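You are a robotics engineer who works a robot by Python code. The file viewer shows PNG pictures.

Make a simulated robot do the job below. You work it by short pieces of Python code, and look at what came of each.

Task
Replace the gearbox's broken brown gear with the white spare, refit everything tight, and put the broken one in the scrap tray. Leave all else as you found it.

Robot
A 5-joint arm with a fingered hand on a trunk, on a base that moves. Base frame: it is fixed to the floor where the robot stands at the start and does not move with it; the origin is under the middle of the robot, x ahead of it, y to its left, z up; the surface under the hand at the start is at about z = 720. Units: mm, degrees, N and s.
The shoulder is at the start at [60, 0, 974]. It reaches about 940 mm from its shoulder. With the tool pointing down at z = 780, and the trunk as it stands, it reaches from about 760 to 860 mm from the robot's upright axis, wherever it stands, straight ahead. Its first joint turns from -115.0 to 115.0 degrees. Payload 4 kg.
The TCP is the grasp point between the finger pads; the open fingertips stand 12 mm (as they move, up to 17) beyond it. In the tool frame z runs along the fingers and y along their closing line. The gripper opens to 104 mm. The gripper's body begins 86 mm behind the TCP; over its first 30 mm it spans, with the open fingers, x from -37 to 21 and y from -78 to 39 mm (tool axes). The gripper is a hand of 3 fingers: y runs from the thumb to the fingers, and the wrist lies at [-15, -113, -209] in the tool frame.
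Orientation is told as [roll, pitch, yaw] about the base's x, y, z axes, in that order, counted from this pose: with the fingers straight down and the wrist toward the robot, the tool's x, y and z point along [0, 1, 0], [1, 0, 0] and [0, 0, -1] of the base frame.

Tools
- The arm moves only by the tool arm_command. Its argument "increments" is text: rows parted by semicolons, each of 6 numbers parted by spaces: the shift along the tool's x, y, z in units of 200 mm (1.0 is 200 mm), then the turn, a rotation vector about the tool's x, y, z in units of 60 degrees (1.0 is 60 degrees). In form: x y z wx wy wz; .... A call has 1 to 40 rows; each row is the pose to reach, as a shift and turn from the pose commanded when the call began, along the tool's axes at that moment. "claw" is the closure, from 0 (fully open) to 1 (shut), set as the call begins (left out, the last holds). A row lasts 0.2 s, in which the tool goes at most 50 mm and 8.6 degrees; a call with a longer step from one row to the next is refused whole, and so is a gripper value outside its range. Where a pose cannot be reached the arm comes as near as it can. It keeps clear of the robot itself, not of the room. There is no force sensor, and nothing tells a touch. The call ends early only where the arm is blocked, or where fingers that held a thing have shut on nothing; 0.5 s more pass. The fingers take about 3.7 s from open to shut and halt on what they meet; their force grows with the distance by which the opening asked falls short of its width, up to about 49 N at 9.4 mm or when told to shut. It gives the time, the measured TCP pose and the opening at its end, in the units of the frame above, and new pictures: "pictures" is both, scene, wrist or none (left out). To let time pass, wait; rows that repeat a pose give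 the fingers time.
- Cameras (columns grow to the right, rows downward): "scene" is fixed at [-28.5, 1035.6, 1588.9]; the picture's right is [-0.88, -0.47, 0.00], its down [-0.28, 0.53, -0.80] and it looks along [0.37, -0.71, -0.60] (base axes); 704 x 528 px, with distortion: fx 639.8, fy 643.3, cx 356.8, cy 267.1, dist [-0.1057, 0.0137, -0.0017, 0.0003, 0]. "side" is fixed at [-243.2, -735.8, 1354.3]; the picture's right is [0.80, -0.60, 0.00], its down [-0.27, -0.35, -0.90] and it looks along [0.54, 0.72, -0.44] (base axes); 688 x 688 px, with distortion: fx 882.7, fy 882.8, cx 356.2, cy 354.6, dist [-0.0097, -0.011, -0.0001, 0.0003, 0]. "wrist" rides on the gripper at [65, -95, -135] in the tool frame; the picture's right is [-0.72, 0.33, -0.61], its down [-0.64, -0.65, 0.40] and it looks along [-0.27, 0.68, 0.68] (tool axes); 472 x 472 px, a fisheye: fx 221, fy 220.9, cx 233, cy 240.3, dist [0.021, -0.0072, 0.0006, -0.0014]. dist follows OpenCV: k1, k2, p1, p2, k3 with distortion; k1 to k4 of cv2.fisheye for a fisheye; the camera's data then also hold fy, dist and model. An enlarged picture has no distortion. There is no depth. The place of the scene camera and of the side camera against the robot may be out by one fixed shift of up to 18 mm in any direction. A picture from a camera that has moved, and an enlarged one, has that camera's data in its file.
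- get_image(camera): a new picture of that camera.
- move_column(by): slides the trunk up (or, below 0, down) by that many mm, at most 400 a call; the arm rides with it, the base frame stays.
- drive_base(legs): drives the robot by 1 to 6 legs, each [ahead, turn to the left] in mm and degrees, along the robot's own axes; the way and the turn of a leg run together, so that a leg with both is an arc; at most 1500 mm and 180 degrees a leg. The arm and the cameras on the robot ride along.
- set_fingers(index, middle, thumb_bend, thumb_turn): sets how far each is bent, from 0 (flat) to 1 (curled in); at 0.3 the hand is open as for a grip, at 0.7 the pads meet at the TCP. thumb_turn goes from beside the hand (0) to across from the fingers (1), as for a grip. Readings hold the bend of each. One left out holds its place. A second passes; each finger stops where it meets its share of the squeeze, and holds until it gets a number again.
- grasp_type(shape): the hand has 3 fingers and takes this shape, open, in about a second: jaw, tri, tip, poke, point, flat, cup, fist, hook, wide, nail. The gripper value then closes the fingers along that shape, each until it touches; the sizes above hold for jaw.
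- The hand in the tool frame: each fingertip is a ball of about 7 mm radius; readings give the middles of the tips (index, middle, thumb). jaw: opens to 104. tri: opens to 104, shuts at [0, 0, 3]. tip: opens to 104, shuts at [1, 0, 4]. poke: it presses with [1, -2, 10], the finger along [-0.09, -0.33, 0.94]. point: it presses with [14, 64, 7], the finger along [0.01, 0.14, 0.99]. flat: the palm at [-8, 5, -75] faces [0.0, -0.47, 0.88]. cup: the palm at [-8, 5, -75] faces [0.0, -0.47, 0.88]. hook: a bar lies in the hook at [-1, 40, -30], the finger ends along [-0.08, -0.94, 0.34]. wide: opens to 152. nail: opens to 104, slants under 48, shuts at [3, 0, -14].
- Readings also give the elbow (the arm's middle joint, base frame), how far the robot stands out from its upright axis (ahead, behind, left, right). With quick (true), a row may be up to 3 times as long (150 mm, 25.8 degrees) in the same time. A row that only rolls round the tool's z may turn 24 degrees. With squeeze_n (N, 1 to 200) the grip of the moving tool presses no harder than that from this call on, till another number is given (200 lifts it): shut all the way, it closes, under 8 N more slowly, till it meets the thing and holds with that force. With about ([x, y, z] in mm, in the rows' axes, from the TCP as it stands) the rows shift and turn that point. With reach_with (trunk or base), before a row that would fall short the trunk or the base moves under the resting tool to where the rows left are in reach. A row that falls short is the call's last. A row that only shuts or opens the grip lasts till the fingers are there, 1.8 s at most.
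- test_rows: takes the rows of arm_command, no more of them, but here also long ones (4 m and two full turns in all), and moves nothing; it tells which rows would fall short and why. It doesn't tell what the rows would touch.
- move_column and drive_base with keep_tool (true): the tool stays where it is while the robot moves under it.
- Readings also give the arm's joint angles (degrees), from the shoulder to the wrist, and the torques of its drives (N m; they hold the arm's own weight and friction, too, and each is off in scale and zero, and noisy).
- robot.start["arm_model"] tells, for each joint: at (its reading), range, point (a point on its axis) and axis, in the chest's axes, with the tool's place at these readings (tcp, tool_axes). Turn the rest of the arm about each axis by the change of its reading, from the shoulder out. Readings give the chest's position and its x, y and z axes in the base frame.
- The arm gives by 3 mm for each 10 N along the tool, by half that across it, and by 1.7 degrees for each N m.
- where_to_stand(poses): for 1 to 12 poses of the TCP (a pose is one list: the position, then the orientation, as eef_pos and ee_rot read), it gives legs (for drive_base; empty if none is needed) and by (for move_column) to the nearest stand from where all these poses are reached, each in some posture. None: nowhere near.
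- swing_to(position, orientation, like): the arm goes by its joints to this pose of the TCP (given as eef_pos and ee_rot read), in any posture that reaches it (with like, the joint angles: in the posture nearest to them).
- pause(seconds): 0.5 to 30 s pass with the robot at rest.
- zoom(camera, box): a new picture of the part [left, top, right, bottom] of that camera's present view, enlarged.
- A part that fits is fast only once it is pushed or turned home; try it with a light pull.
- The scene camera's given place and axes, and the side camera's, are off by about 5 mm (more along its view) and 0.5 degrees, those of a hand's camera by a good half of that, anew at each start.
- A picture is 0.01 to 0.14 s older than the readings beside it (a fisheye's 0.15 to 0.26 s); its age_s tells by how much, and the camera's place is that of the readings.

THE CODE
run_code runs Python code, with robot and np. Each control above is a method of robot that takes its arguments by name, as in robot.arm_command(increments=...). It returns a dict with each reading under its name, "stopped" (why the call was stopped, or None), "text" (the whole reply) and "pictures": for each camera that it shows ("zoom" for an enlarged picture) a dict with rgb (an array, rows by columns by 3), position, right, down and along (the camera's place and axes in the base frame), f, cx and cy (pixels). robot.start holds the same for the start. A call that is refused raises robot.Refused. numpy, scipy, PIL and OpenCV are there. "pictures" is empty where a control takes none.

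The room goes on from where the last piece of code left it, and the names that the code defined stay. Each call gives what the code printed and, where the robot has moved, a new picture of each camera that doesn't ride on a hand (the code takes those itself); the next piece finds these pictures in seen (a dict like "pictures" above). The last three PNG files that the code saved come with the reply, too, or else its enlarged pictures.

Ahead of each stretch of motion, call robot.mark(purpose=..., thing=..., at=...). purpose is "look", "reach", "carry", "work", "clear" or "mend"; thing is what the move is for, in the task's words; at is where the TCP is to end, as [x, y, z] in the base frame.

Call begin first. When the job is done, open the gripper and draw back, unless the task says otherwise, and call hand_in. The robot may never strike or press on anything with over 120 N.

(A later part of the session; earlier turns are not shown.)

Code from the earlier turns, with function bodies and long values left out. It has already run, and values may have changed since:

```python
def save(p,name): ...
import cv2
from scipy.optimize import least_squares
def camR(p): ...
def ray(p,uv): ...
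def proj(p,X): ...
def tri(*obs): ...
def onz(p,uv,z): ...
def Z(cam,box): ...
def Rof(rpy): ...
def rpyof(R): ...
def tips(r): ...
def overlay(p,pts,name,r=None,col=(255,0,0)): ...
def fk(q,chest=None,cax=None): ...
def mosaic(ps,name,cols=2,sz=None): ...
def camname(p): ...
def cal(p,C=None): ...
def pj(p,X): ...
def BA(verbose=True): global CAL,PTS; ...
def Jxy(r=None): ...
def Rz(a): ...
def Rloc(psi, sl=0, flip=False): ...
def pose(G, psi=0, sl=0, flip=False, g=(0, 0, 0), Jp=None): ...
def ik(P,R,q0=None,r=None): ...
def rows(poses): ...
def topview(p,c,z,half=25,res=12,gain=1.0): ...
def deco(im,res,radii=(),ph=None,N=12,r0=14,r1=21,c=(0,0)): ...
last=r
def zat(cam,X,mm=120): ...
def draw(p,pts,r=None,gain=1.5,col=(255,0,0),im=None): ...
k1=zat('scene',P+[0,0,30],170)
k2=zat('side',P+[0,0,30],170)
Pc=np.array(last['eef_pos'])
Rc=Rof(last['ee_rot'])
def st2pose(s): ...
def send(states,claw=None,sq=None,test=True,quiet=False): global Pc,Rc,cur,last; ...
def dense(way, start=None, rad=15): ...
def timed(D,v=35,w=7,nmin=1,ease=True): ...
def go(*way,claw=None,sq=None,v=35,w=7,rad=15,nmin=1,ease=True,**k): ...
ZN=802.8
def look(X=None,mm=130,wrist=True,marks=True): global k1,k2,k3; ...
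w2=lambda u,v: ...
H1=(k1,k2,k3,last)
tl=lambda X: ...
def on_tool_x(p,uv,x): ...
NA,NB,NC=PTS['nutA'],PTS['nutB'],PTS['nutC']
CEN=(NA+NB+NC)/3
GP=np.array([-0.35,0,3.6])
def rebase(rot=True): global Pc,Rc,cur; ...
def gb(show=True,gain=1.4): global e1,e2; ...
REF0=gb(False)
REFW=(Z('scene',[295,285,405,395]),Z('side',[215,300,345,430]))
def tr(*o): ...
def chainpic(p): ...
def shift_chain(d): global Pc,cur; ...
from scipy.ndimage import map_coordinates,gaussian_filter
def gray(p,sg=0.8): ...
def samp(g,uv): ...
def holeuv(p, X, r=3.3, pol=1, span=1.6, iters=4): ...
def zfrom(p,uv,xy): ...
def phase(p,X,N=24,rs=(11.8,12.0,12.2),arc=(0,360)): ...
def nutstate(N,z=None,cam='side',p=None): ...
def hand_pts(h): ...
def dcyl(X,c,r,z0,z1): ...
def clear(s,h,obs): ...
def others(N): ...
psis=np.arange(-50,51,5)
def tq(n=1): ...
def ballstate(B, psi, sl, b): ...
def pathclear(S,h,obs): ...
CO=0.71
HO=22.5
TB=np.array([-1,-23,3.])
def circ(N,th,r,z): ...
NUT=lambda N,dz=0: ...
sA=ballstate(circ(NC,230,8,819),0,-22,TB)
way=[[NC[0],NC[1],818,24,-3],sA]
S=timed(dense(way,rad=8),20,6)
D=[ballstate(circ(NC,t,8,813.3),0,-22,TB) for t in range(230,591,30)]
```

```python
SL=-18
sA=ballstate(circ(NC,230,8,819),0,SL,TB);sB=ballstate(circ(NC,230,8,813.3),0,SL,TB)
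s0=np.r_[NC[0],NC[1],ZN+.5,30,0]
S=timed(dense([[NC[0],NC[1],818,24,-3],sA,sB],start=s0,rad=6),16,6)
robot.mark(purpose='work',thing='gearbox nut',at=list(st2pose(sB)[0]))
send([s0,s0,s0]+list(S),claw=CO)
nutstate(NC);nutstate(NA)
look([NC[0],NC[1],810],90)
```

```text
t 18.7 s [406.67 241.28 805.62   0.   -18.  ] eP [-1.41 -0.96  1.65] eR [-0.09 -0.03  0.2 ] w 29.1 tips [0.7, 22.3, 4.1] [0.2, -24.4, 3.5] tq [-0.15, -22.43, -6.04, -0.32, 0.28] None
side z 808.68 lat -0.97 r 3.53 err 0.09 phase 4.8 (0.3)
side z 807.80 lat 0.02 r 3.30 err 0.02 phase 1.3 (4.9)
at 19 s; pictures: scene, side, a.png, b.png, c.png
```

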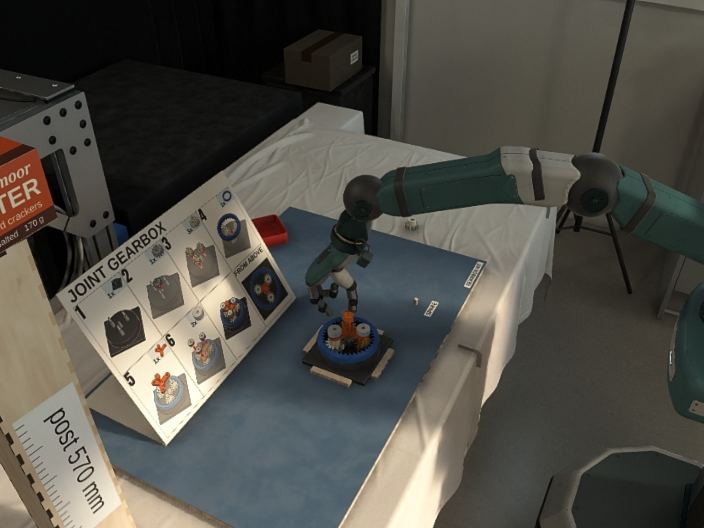

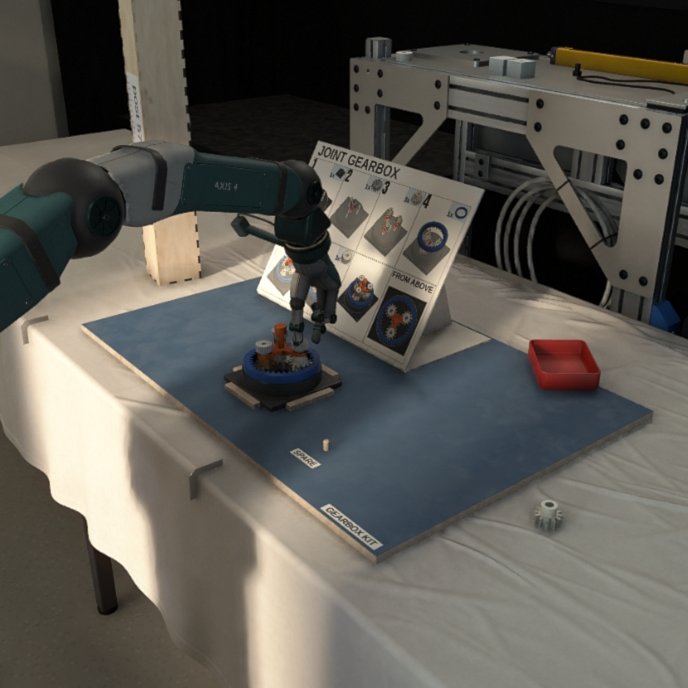

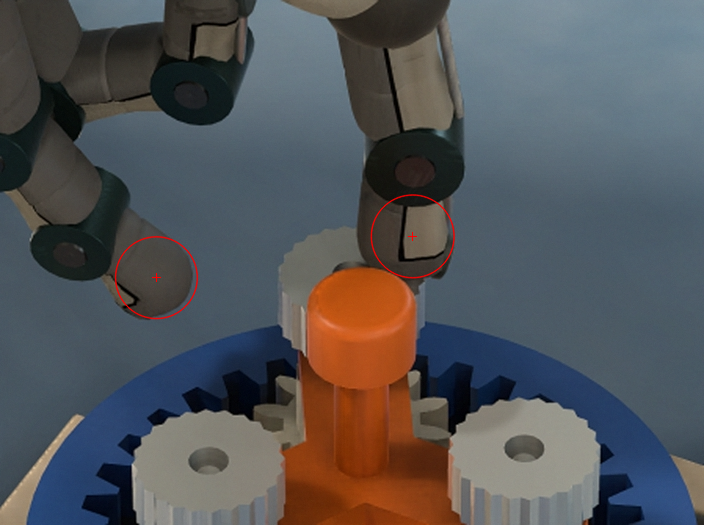

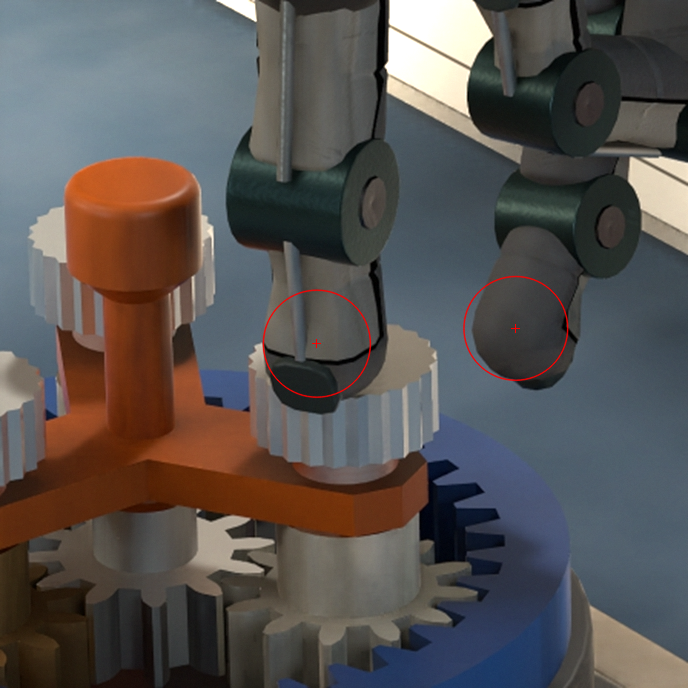

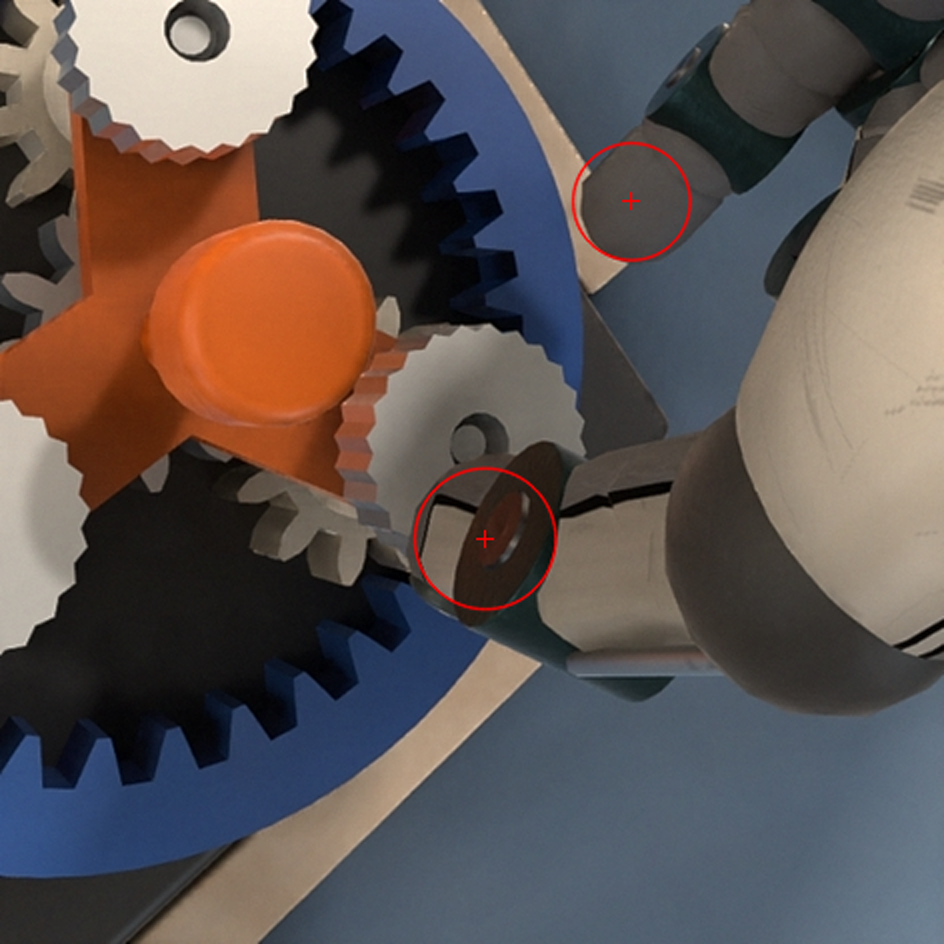

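```python
def knuckle_center(pa,ua,pb,ub,hw,R=None):
    R=Rc if R is None else R
    f=lambda X:np.r_[pj(cal(pa),X+hw*R[:,0])[0]-ua,pj(cal(pb),X-hw*R[:,0])[0]-ub]
    s=least_squares(f,Pc);return s.x,s.fun
Xk,e=knuckle_center(k1,(414,172),k2,(374,202),9.3);print(Xk,e,Rc.T@(Xk-Pc))
Rm=Rof(H1[3]['ee_rot']);X0,e=knuckle_center(H1[0],(452,232),H1[1],(224,301),9.3,Rm);print(X0,e,Rm.T@(X0-H1[3]['eef_pos']),Rm.T@(PTS['t1']-X0))
Xi=tr((k1,(154,277)),(k2,(521,329)));print('index',Xi,Rc.T@(Xi-Pc))
Xt=tr((k1,(404,233)),(k2,(325,343)));print('thumb',Xt,Rc.T@(Xt-Pc),Xt-circ(NC,230,8,813.3))
def unwrap(p,N,r=12,z0=790,z1=816,half=75,dz=.05,dth=.25):
    q=cal(p);az=np.degrees(np.arctan2(*(q['position']-N)[[1,0]]));th=np.arange(round(az)-half,round(az)+half,dth);zs=np.arange(z1,z0,-dz)
    TH,ZZ=np.meshgrid(np.radians(th),zs);X=np.c_[N[0]+r*np.cos(TH.ravel()),N[1]+r*np.sin(TH.ravel()),ZZ.ravel()]
    uv=pj(q,X).astype(np.float32).reshape(*TH.shape,2)
    return cv2.remap(p['rgb'],uv[...,0],uv[...,1],cv2.INTER_CUBIC),th,zs
def knurl(p,N,zb=797.8,half=45,win=1.5):
    im,th,zs=unwrap(p,N,z0=zb-4,z1=zb+13,half=half);im=im.astype(float)
    b=gaussian_filter(im[...,2]-.5*im[...,0],2).mean(1);g=-np.gradient(b);m=np.abs(zs-zb)<win
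    k=np.argmax(np.where(m,g,-9));w=np.clip(g[k-12:k+13]-.3*g[k],0,None);z=(zs[k-12:k+13]*w).sum()/w.sum()
    I=im[(zs>z+2)&(zs<z+7)].mean((0,2));I=I-gaussian_filter(I,30,mode='nearest');c=(I*np.exp(24j*np.radians(th))).mean()
    return round(float(z),2),round(float(np.degrees(np.angle(c))/24%15),1),round(float(abs(c)),1)
print(knurl(REF0[1],NC),knurl(REF0[1],NA),knurl(REF0[0],NA),knurl(REF0[0],NB),knurl(k2,NC))
mosaic([unwrap(REF0[1],NC)[0],unwrap(k2,NC)[0]],'a.png')
```

```text
[382.61 232.29 837.49] [-4.36 -5.88 -4.12  3.94] [ -1.13 -34.27 -18.78]
[357.89 238.03 855.14] [-4.31 -5.66 -3.96  3.76] [  0.12 -34.19 -18.08] [-1.12  8.44 21.46]
index [425.47 247.82 799.59] [-0.19 20.8   3.18]
thumb [384.64 233.25 814.7 ] [ -0.88 -25.1    2.21] [-1.7  -0.45  1.4 ]
(797.65, 5.0, 1.7) (797.65, 12.5, 4.8) (797.48, 5.4, 2.7) (797.45, 11.6, 3.6) (797.81, 8.2, 2.8)
at 19 s; pictures: a.png
```

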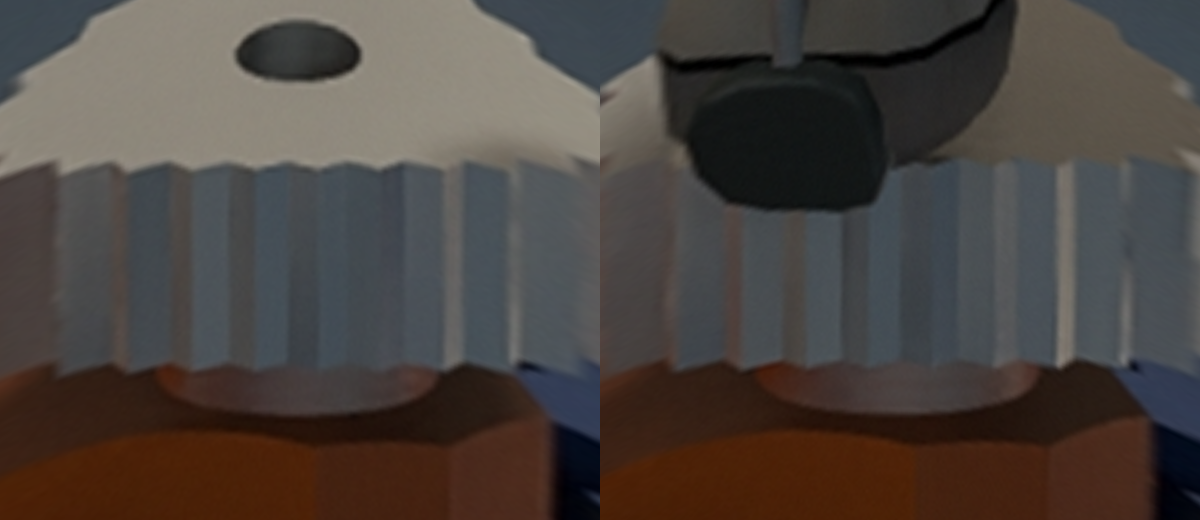

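```python
def dial_states(N,th0,th1,z0,psi,sl,b,off=(0,0,0),r=8.5,step=24,pitch=1.0):
    n=int(np.ceil(abs(th1-th0)/step));ths=np.linspace(th0,th1,n+1)
    return [ballstate(circ(N,t,r,z0+pitch*(t-th0)/360)+off,psi,sl,b) for t in ths]
OFF=np.array([1.4,.5,0])
send(dial_states(NC,230,590,812.2,0,SL,TB,OFF))
look([NC[0],NC[1],810],90);print(knurl(k2,NC,798.3));nutstate(NA)
```

```text
t 22.5 s [407.75 241.39 805.52   0.   -18.  ] eP [-0.49 -1.17  0.95] eR [-0.15 -0.16  0.05] w 31.1 tips [0.7, 22.3, 4.1] [-0.6, -24.4, 3.2] tq [-0.08, -22.44, -6.72, -0.6, 0.28] None
(798.32, 10.4, 1.8)
side z 807.88 lat 0.31 r 3.30 err 0.02 phase 1.5 (4.8)
at 23 s; pictures: scene, side, a.png, b.png, c.png
```

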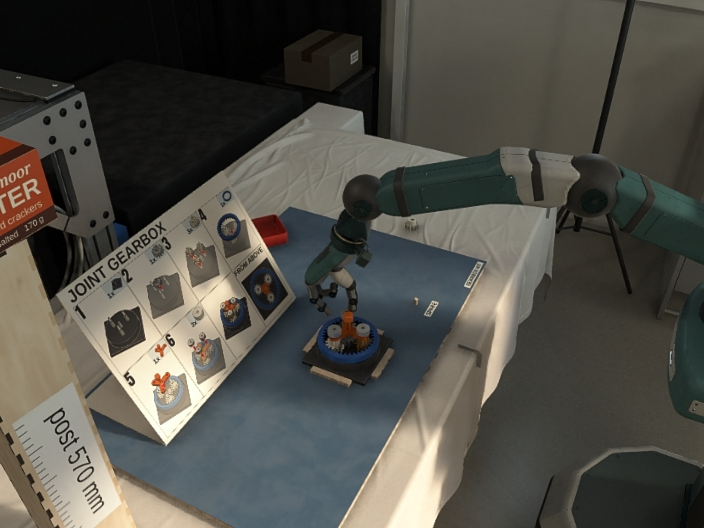

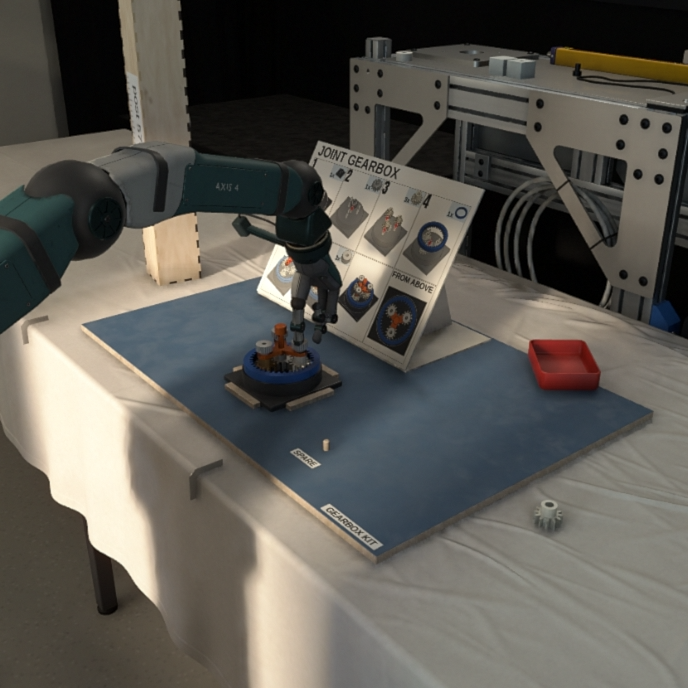

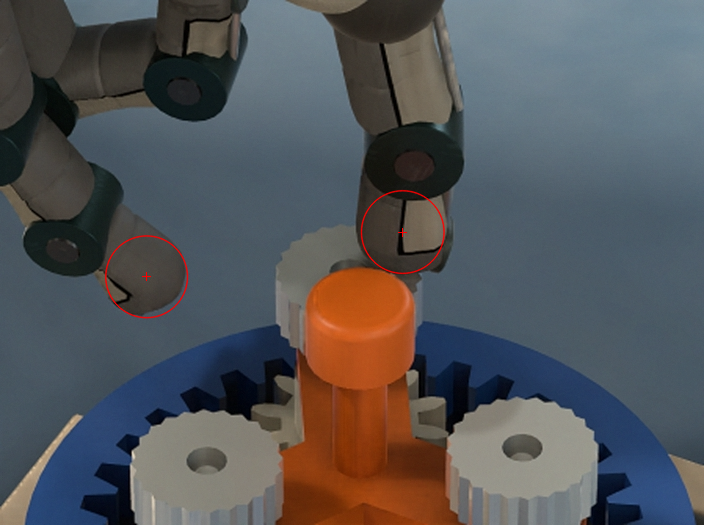

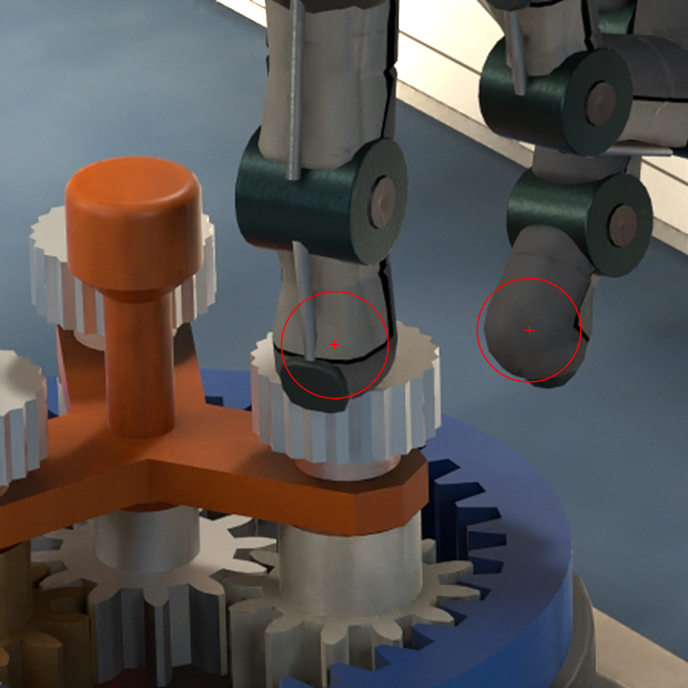

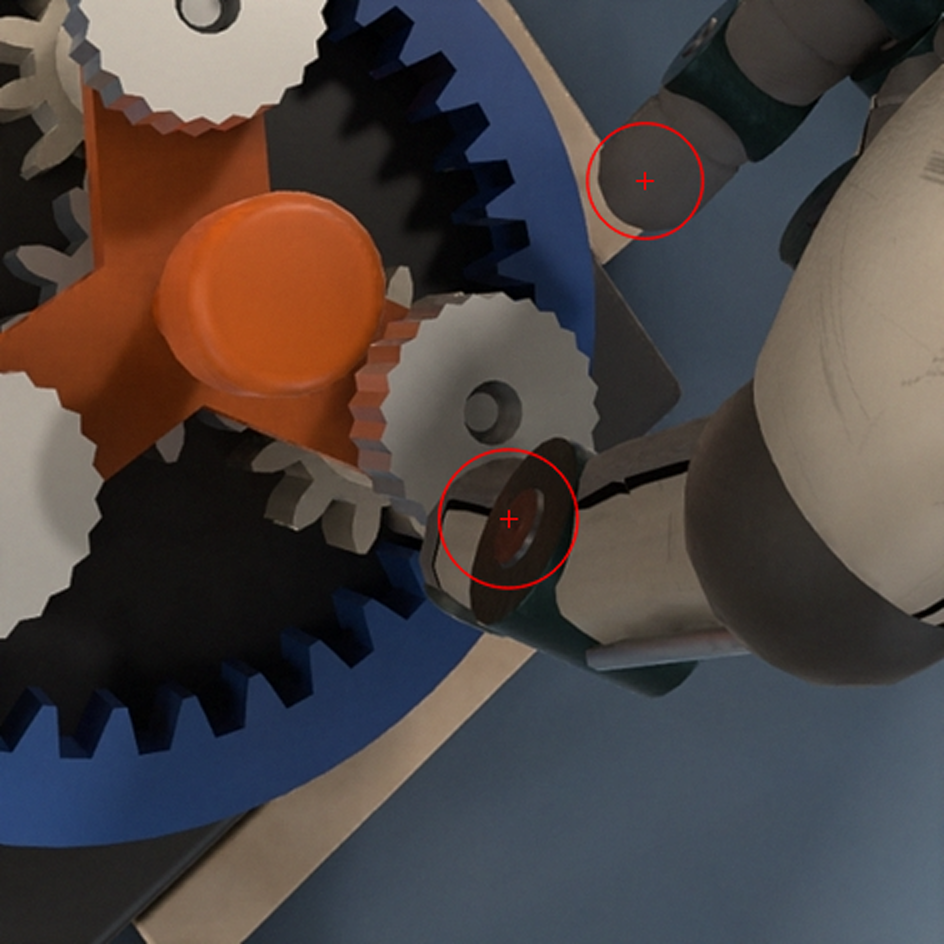

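```python
def hole3d(X,r=3.3,ps=None):
    ps=ps or [zat('scene',X,70),zat('side',X,70)]
    o=[(cal(p),holeuv(p,X,r)[0]) for p in ps];return tri(*o)
print(hole3d(NA)[0]-NA)
send(dial_states(NC,230,590,812.0,0,SL,TB,OFF+[.3,0,0]))
look([NC[0],NC[1],810],90);dA=hole3d(NA)[0]-NA;print(dA);print(knurl(k2,NC+dA,798.8))
```

```text
[ 0.36  0.01 -0.01]
t 27.0 s [408.05 241.38 805.32   0.   -18.  ] eP [0.91 0.73 1.15] eR [ 0.1  -0.28  0.1 ] w 29.0 tips [0.7, 22.3, 4.1] [-0.2, -23.6, 2.9] tq [-0.49, -22.07, -6.44, -0.73, 0.38] None
[ 0.47  0.01 -0.01]
(798.36, 8.0, 1.2)
at 27 s; pictures: scene, side, a.png, b.png, c.png
```

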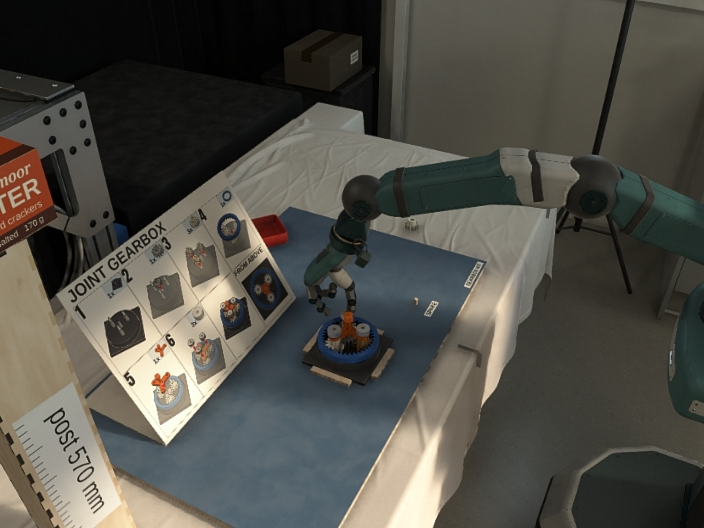

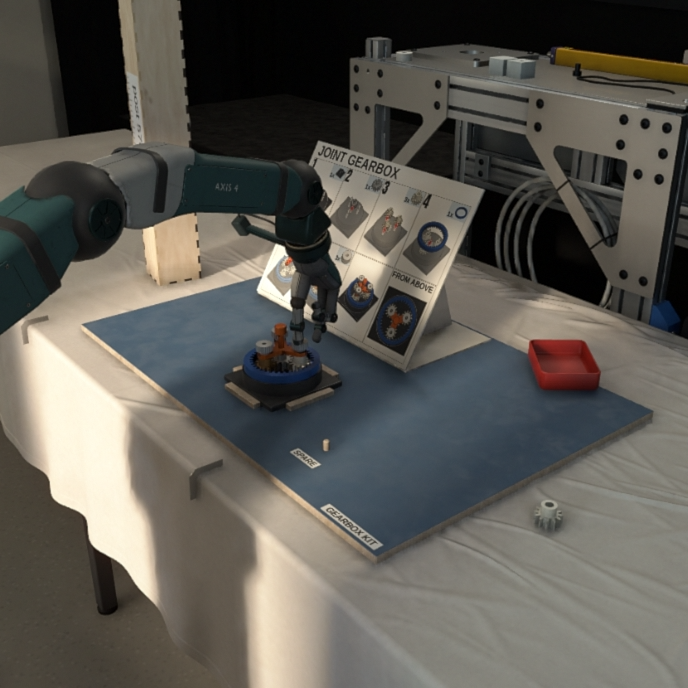

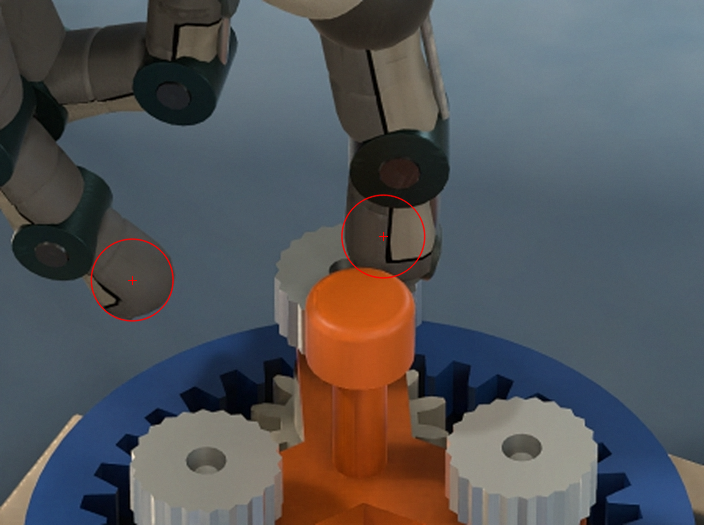

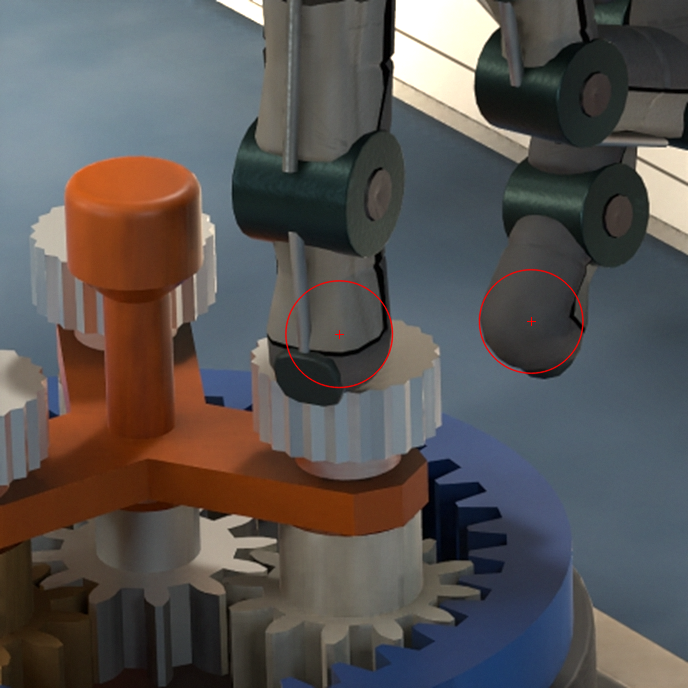

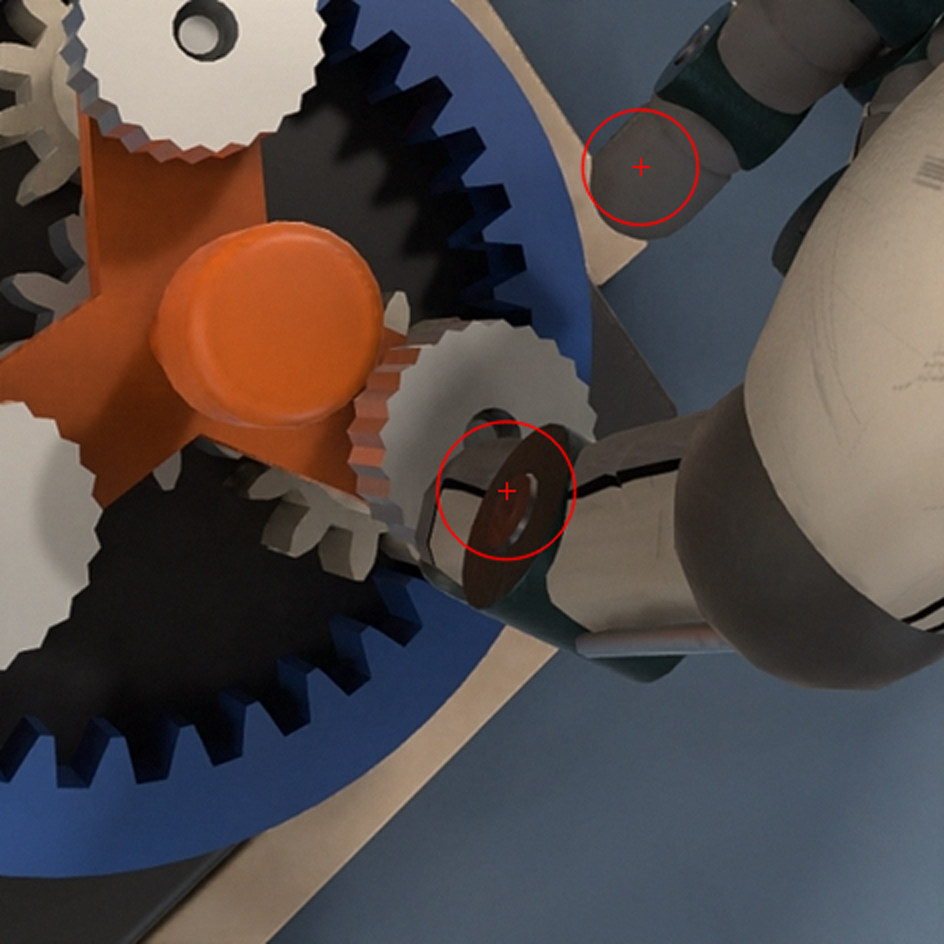

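```python
def nutoutline(im,res,ph,c=(0,0),col=(255,0,0)):
    n=im.shape[0];cx,cy=n/2-.5+c[0]*res,n/2-.5-c[1]*res
    t=np.radians(ph+np.arange(48)*7.5);r=np.where(np.arange(48)%2==0,12.5,11.75)
    P=np.c_[cx+r*np.cos(t)*res,cy-r*np.sin(t)*res];cv2.polylines(im,[np.round(P*16).astype(np.int32)],True,col,1,cv2.LINE_AA,4);return im
q1=zat('scene',NC,70);q2=zat('side',NC,70)
L=[deco(topview(p,N,z,16,16,1.6),16,[3.3,12.5]) for p,N,z in[(REF0[0],NC,807.8),(REF0[1],NC,807.8),(q1,NC+dA,808.5),(q2,NC+dA,808.5)]]
mosaic(L,'a.png')
mosaic([np.clip(unwrap(REF0[1],NC)[0]*1.6,0,255).astype(np.uint8),np.clip(unwrap(q2,NC+dA)[0]*1.6,0,255).astype(np.uint8)],'b.png')
```

```text
at 27 s; pictures: a.png, b.png
```

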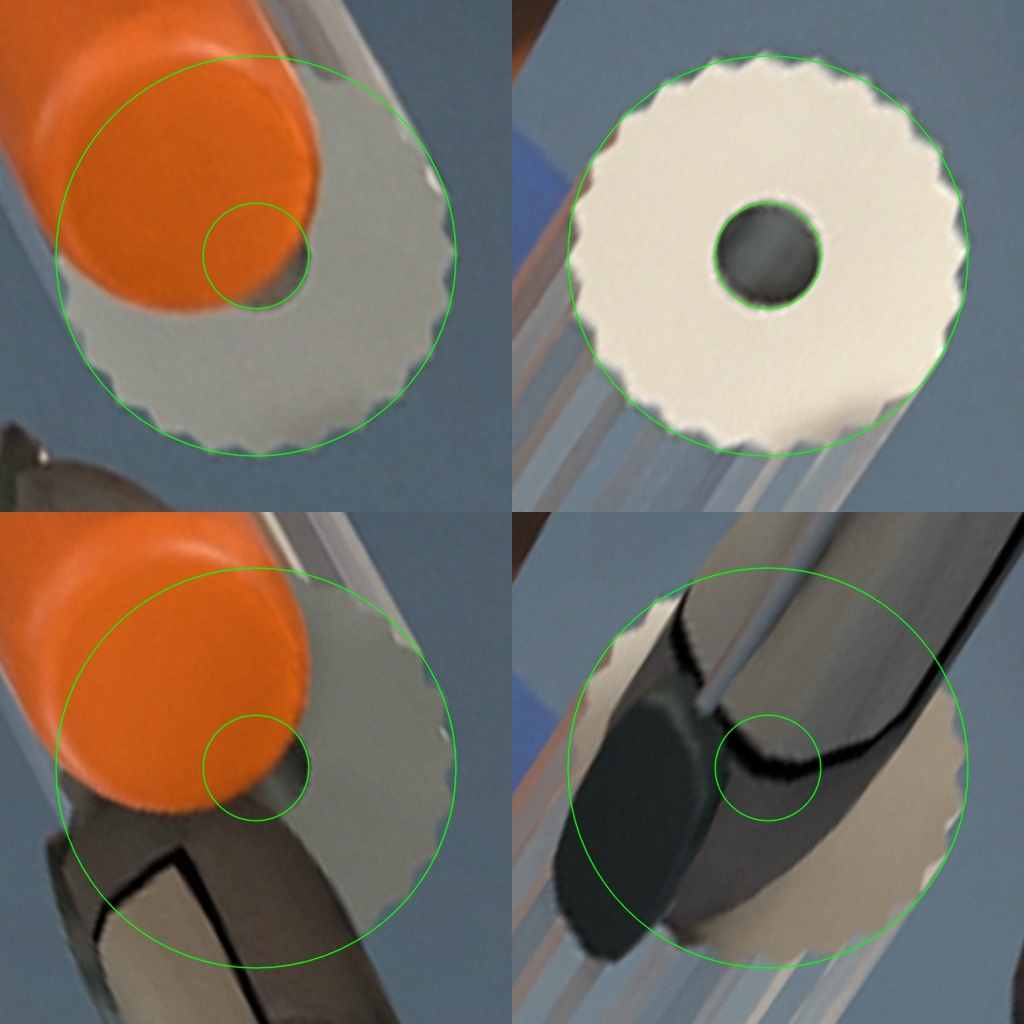

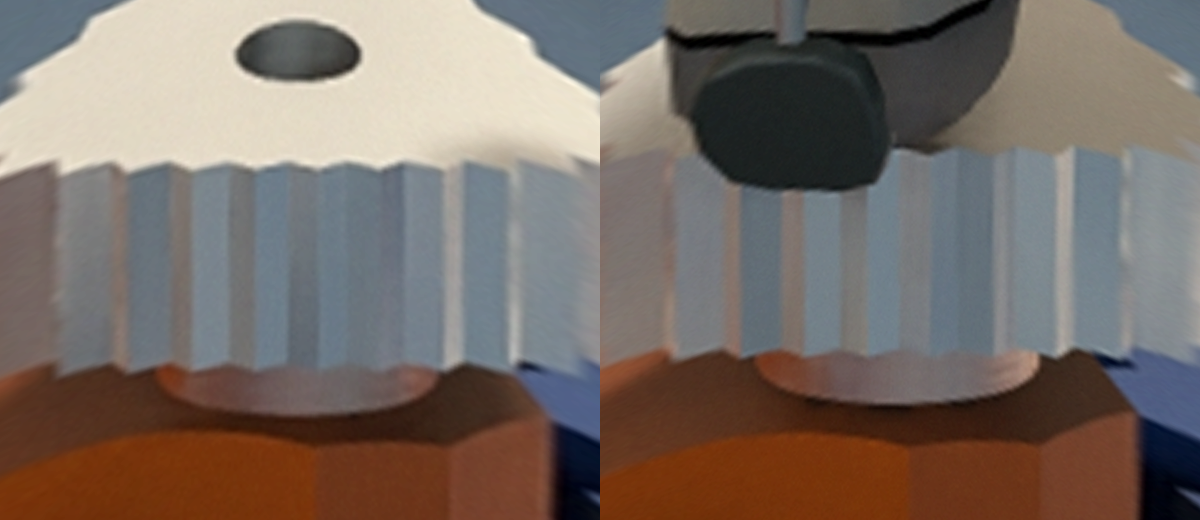

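```python
send(dial_states(NC+dA,230,590,809.8,0,SL,TB,np.array([.8,.3,0]),r=9,pitch=.7))
look([NC[0],NC[1],810],90);dA=hole3d(NA)[0]-NA;print(dA);print(knurl(k2,NC+dA,798.8))
```

```text
t 30.7 s [407.3  240.8  802.82   0.   -18.  ] eP [3.56 6.51 3.05] eR [ 0.19 -0.57  0.12] w 25.2 tips [0.7, 22.3, 4.1] [8.8, -8.1, -0.8] tq [10.07, -18.68, -1.01, 3.9, -0.64] None
[ 0.29 -0.49 -0.01]
(797.86, 10.5, 2.2)
at 32 s; pictures: scene, side, a.png, b.png, c.png
```

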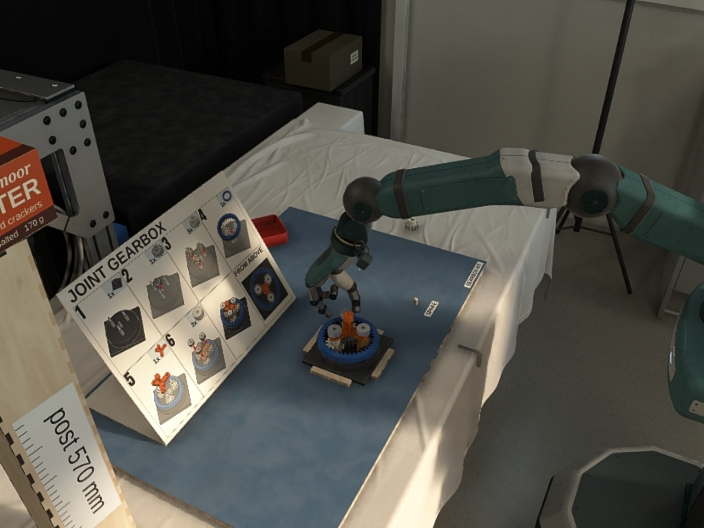

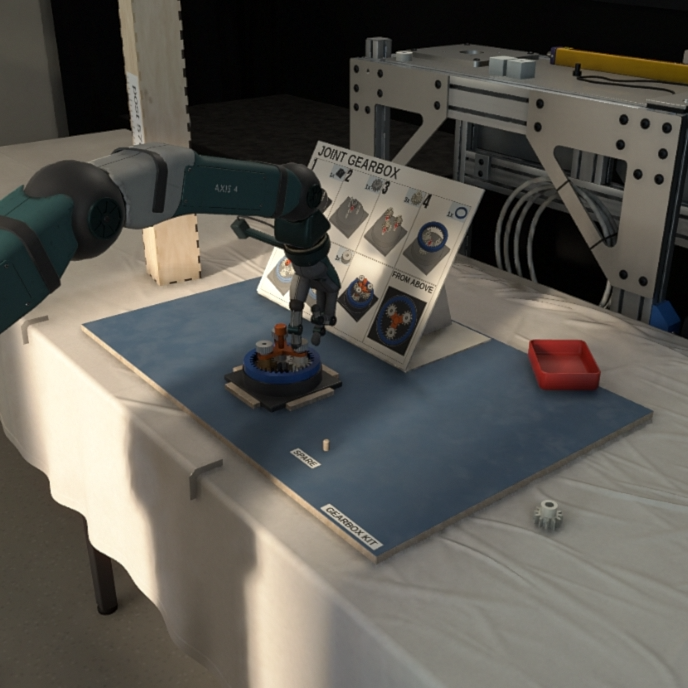

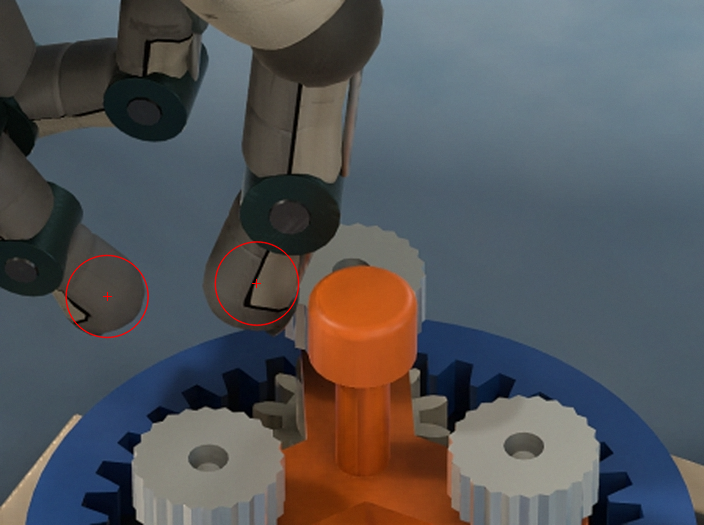

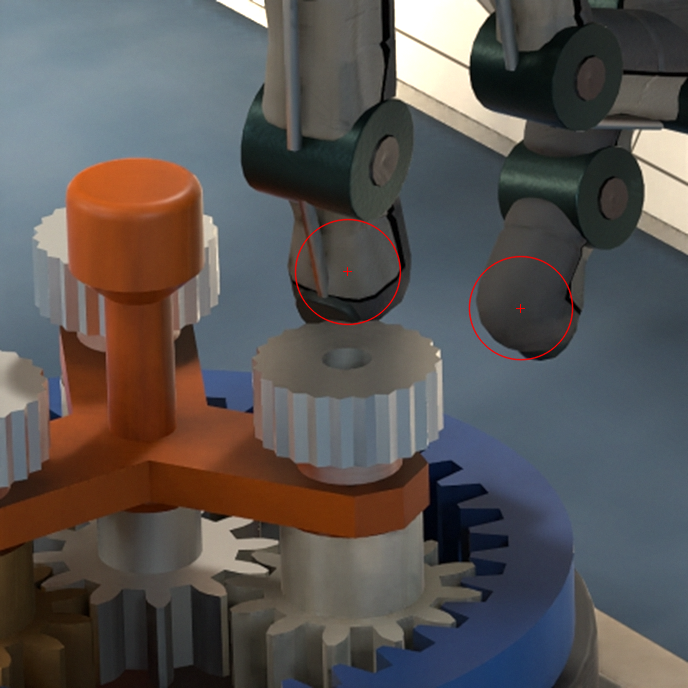

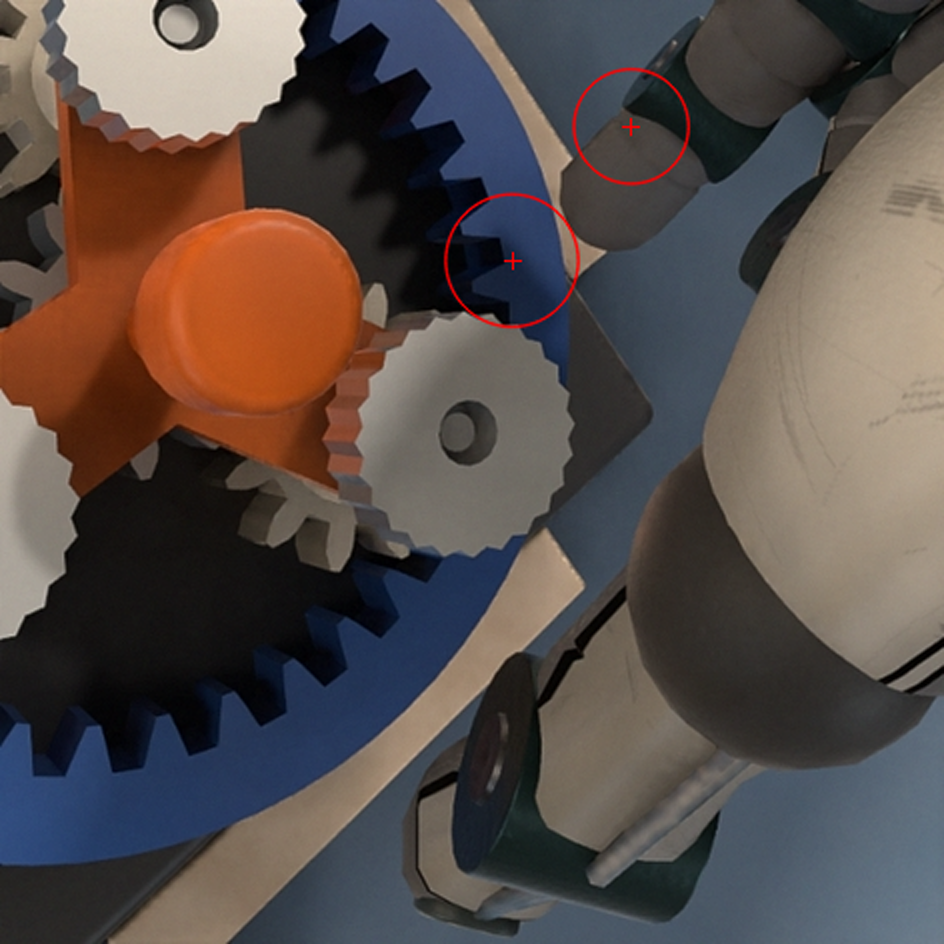

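```python
look([NC[0],NC[1],810],90,marks=False);dA=hole3d(NA)[0]-NA;print(dA);print(knurl(k2,NC+dA,798.5))
print(robot.test_rows(increments='0 0 0 0 0 0')['text'])
```

```text
[ 0.29 -0.49 -0.02]
(797.64, 0.5, 1.9)
every row is in reach
fingertips at the last pose, as now bent (base frame): [[427.0, 247.0, 796.0], [421.0, 237.0, 853.0], [381.0, 229.0, 812.0]]
at 32 s; pictures: scene, side, a.png, b.png, c.png
```

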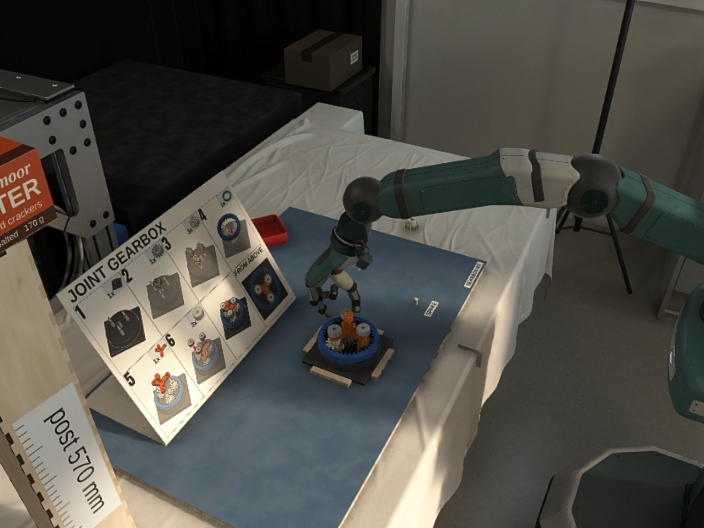

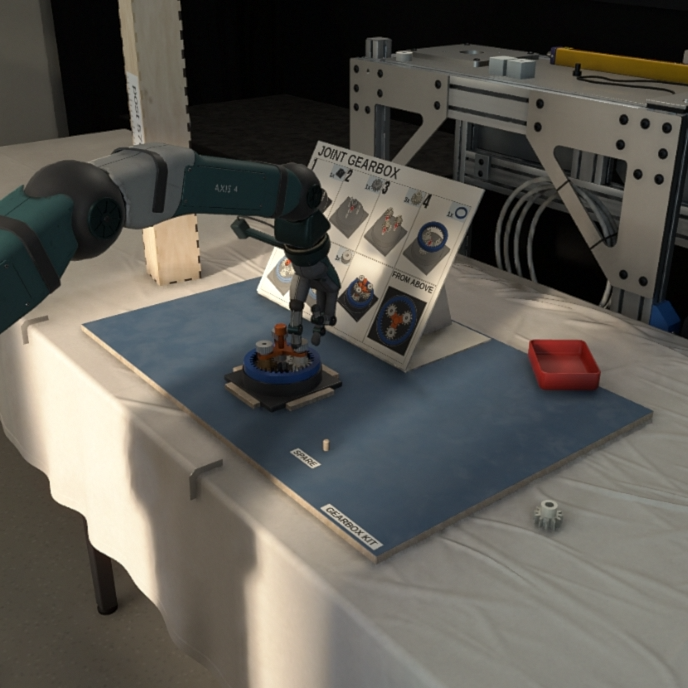

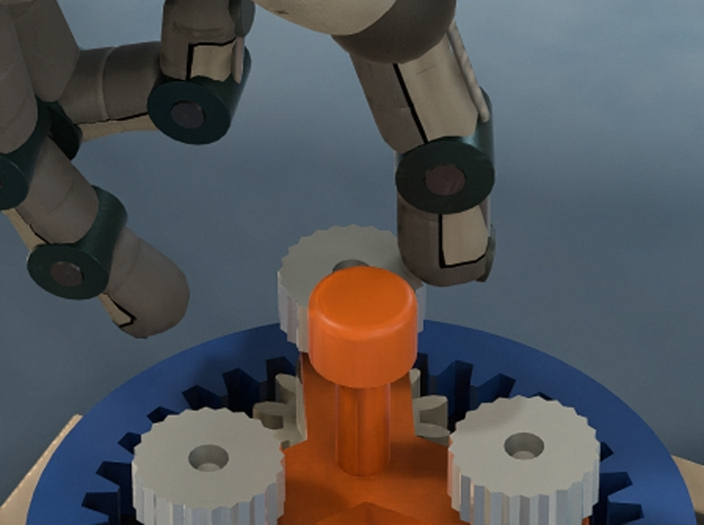

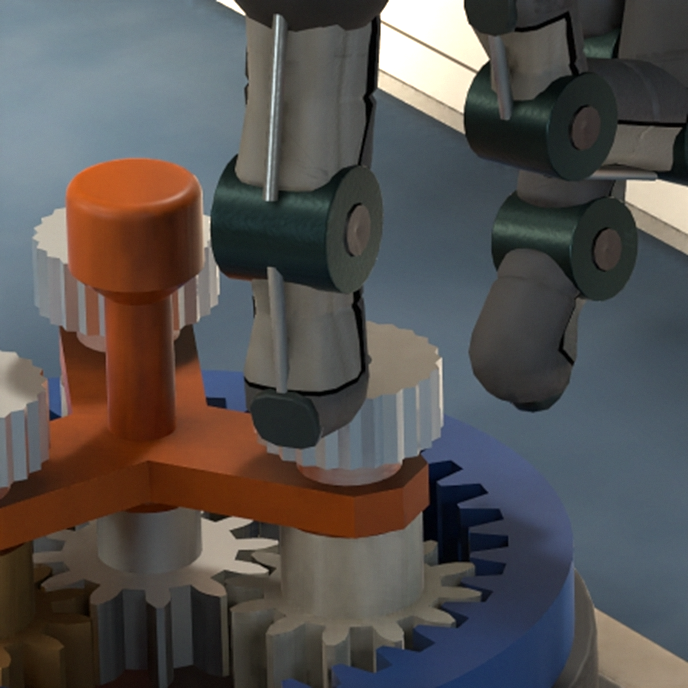

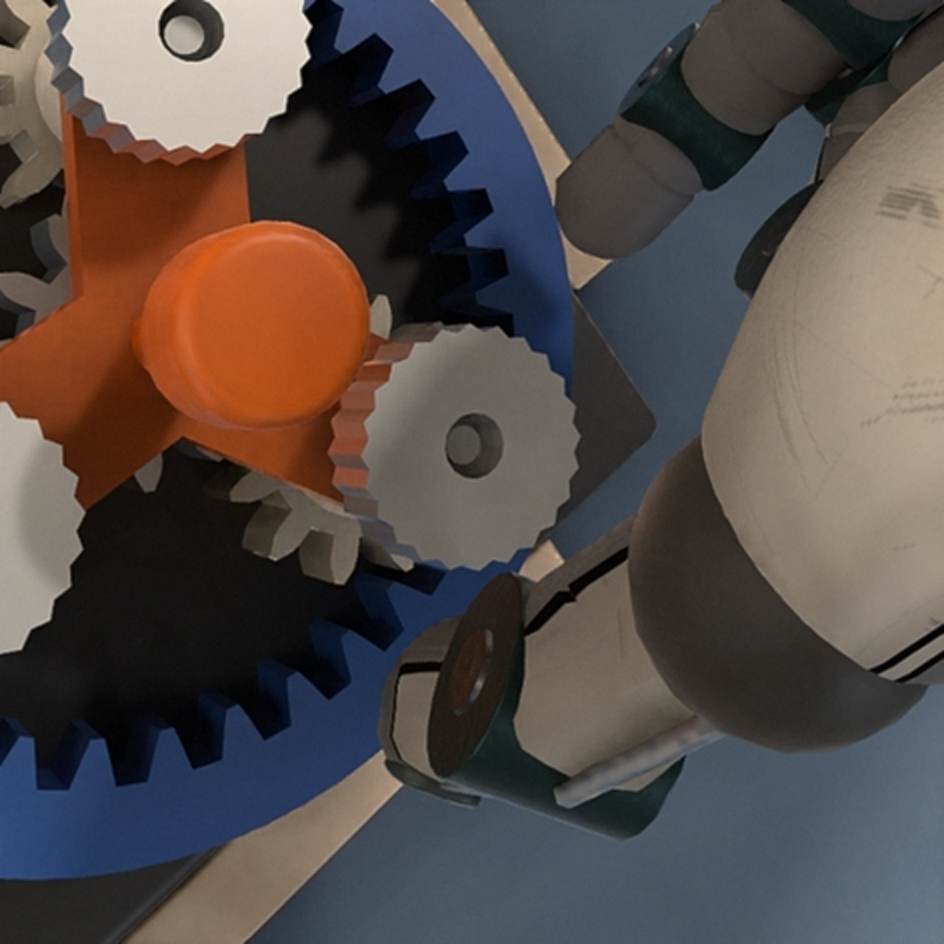

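```python
q1=zat('scene',CEN,90);q2=zat('side',CEN,90)
for nm,N in zip('ABC',(NA,NB,NC)):
    for p,pr in((q1,REF0[0]),(q2,REF0[1])):
        if (nm,camname(p)) in(('B','side'),): continue
        a=onz(cal(p),holeuv(p,N)[0],N[2]);b=onz(cal(pr),holeuv(pr,N)[0],N[2]);print(nm,camname(p),a-b,phase(p,a),phase(pr,b))
L=[deco(topview(p,N,z,16,16,1.6),16,[3.3,12.5]) for p,N,z in[(REF0[0],NC,807.8),(REF0[1],NC,807.8),(q1,NC+dA,807.8),(q2,NC+dA,807.8)]]
mosaic(L,'a.png')
W2=(Z('scene',[295,285,405,395]),Z('side',[215,300,345,430]))
mosaic([REFW[0],W2[0]],'b.png');mosaic([REFW[1],W2[1]],'c.png')
```

```text
A scene [ 0.36 -0.63  0.  ] (np.float64(1.4078254183430365), np.float64(6.95672306687364)) (np.float64(1.5027349325178296), np.float64(5.9620516905304255))
A side [ 0.32 -0.39  0.  ] (np.float64(1.2121706937308643), np.float64(5.063484752621146)) (np.float64(1.248021755271508), np.float64(4.344511190353929))
B scene [ 0.37 -0.68  0.  ] (np.float64(1.259917332687926), np.float64(4.5284544960228885)) (np.float64(1.3582175277151407), np.float64(5.121641342619068))
C scene [ 0.25 -0.57  0.  ] (np.float64(2.942573368326029), np.float64(0.11176054773916891)) (np.float64(2.609090367851025), np.float64(1.8869796808964976))
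C side [ 0.28 -0.52  0.  ] (np.float64(10.967264844382544), np.float64(0.7887246357335962)) (np.float64(1.4304891467645202), np.float64(8.734155507969152))
at 32 s; pictures: a.png, b.png, c.png
```

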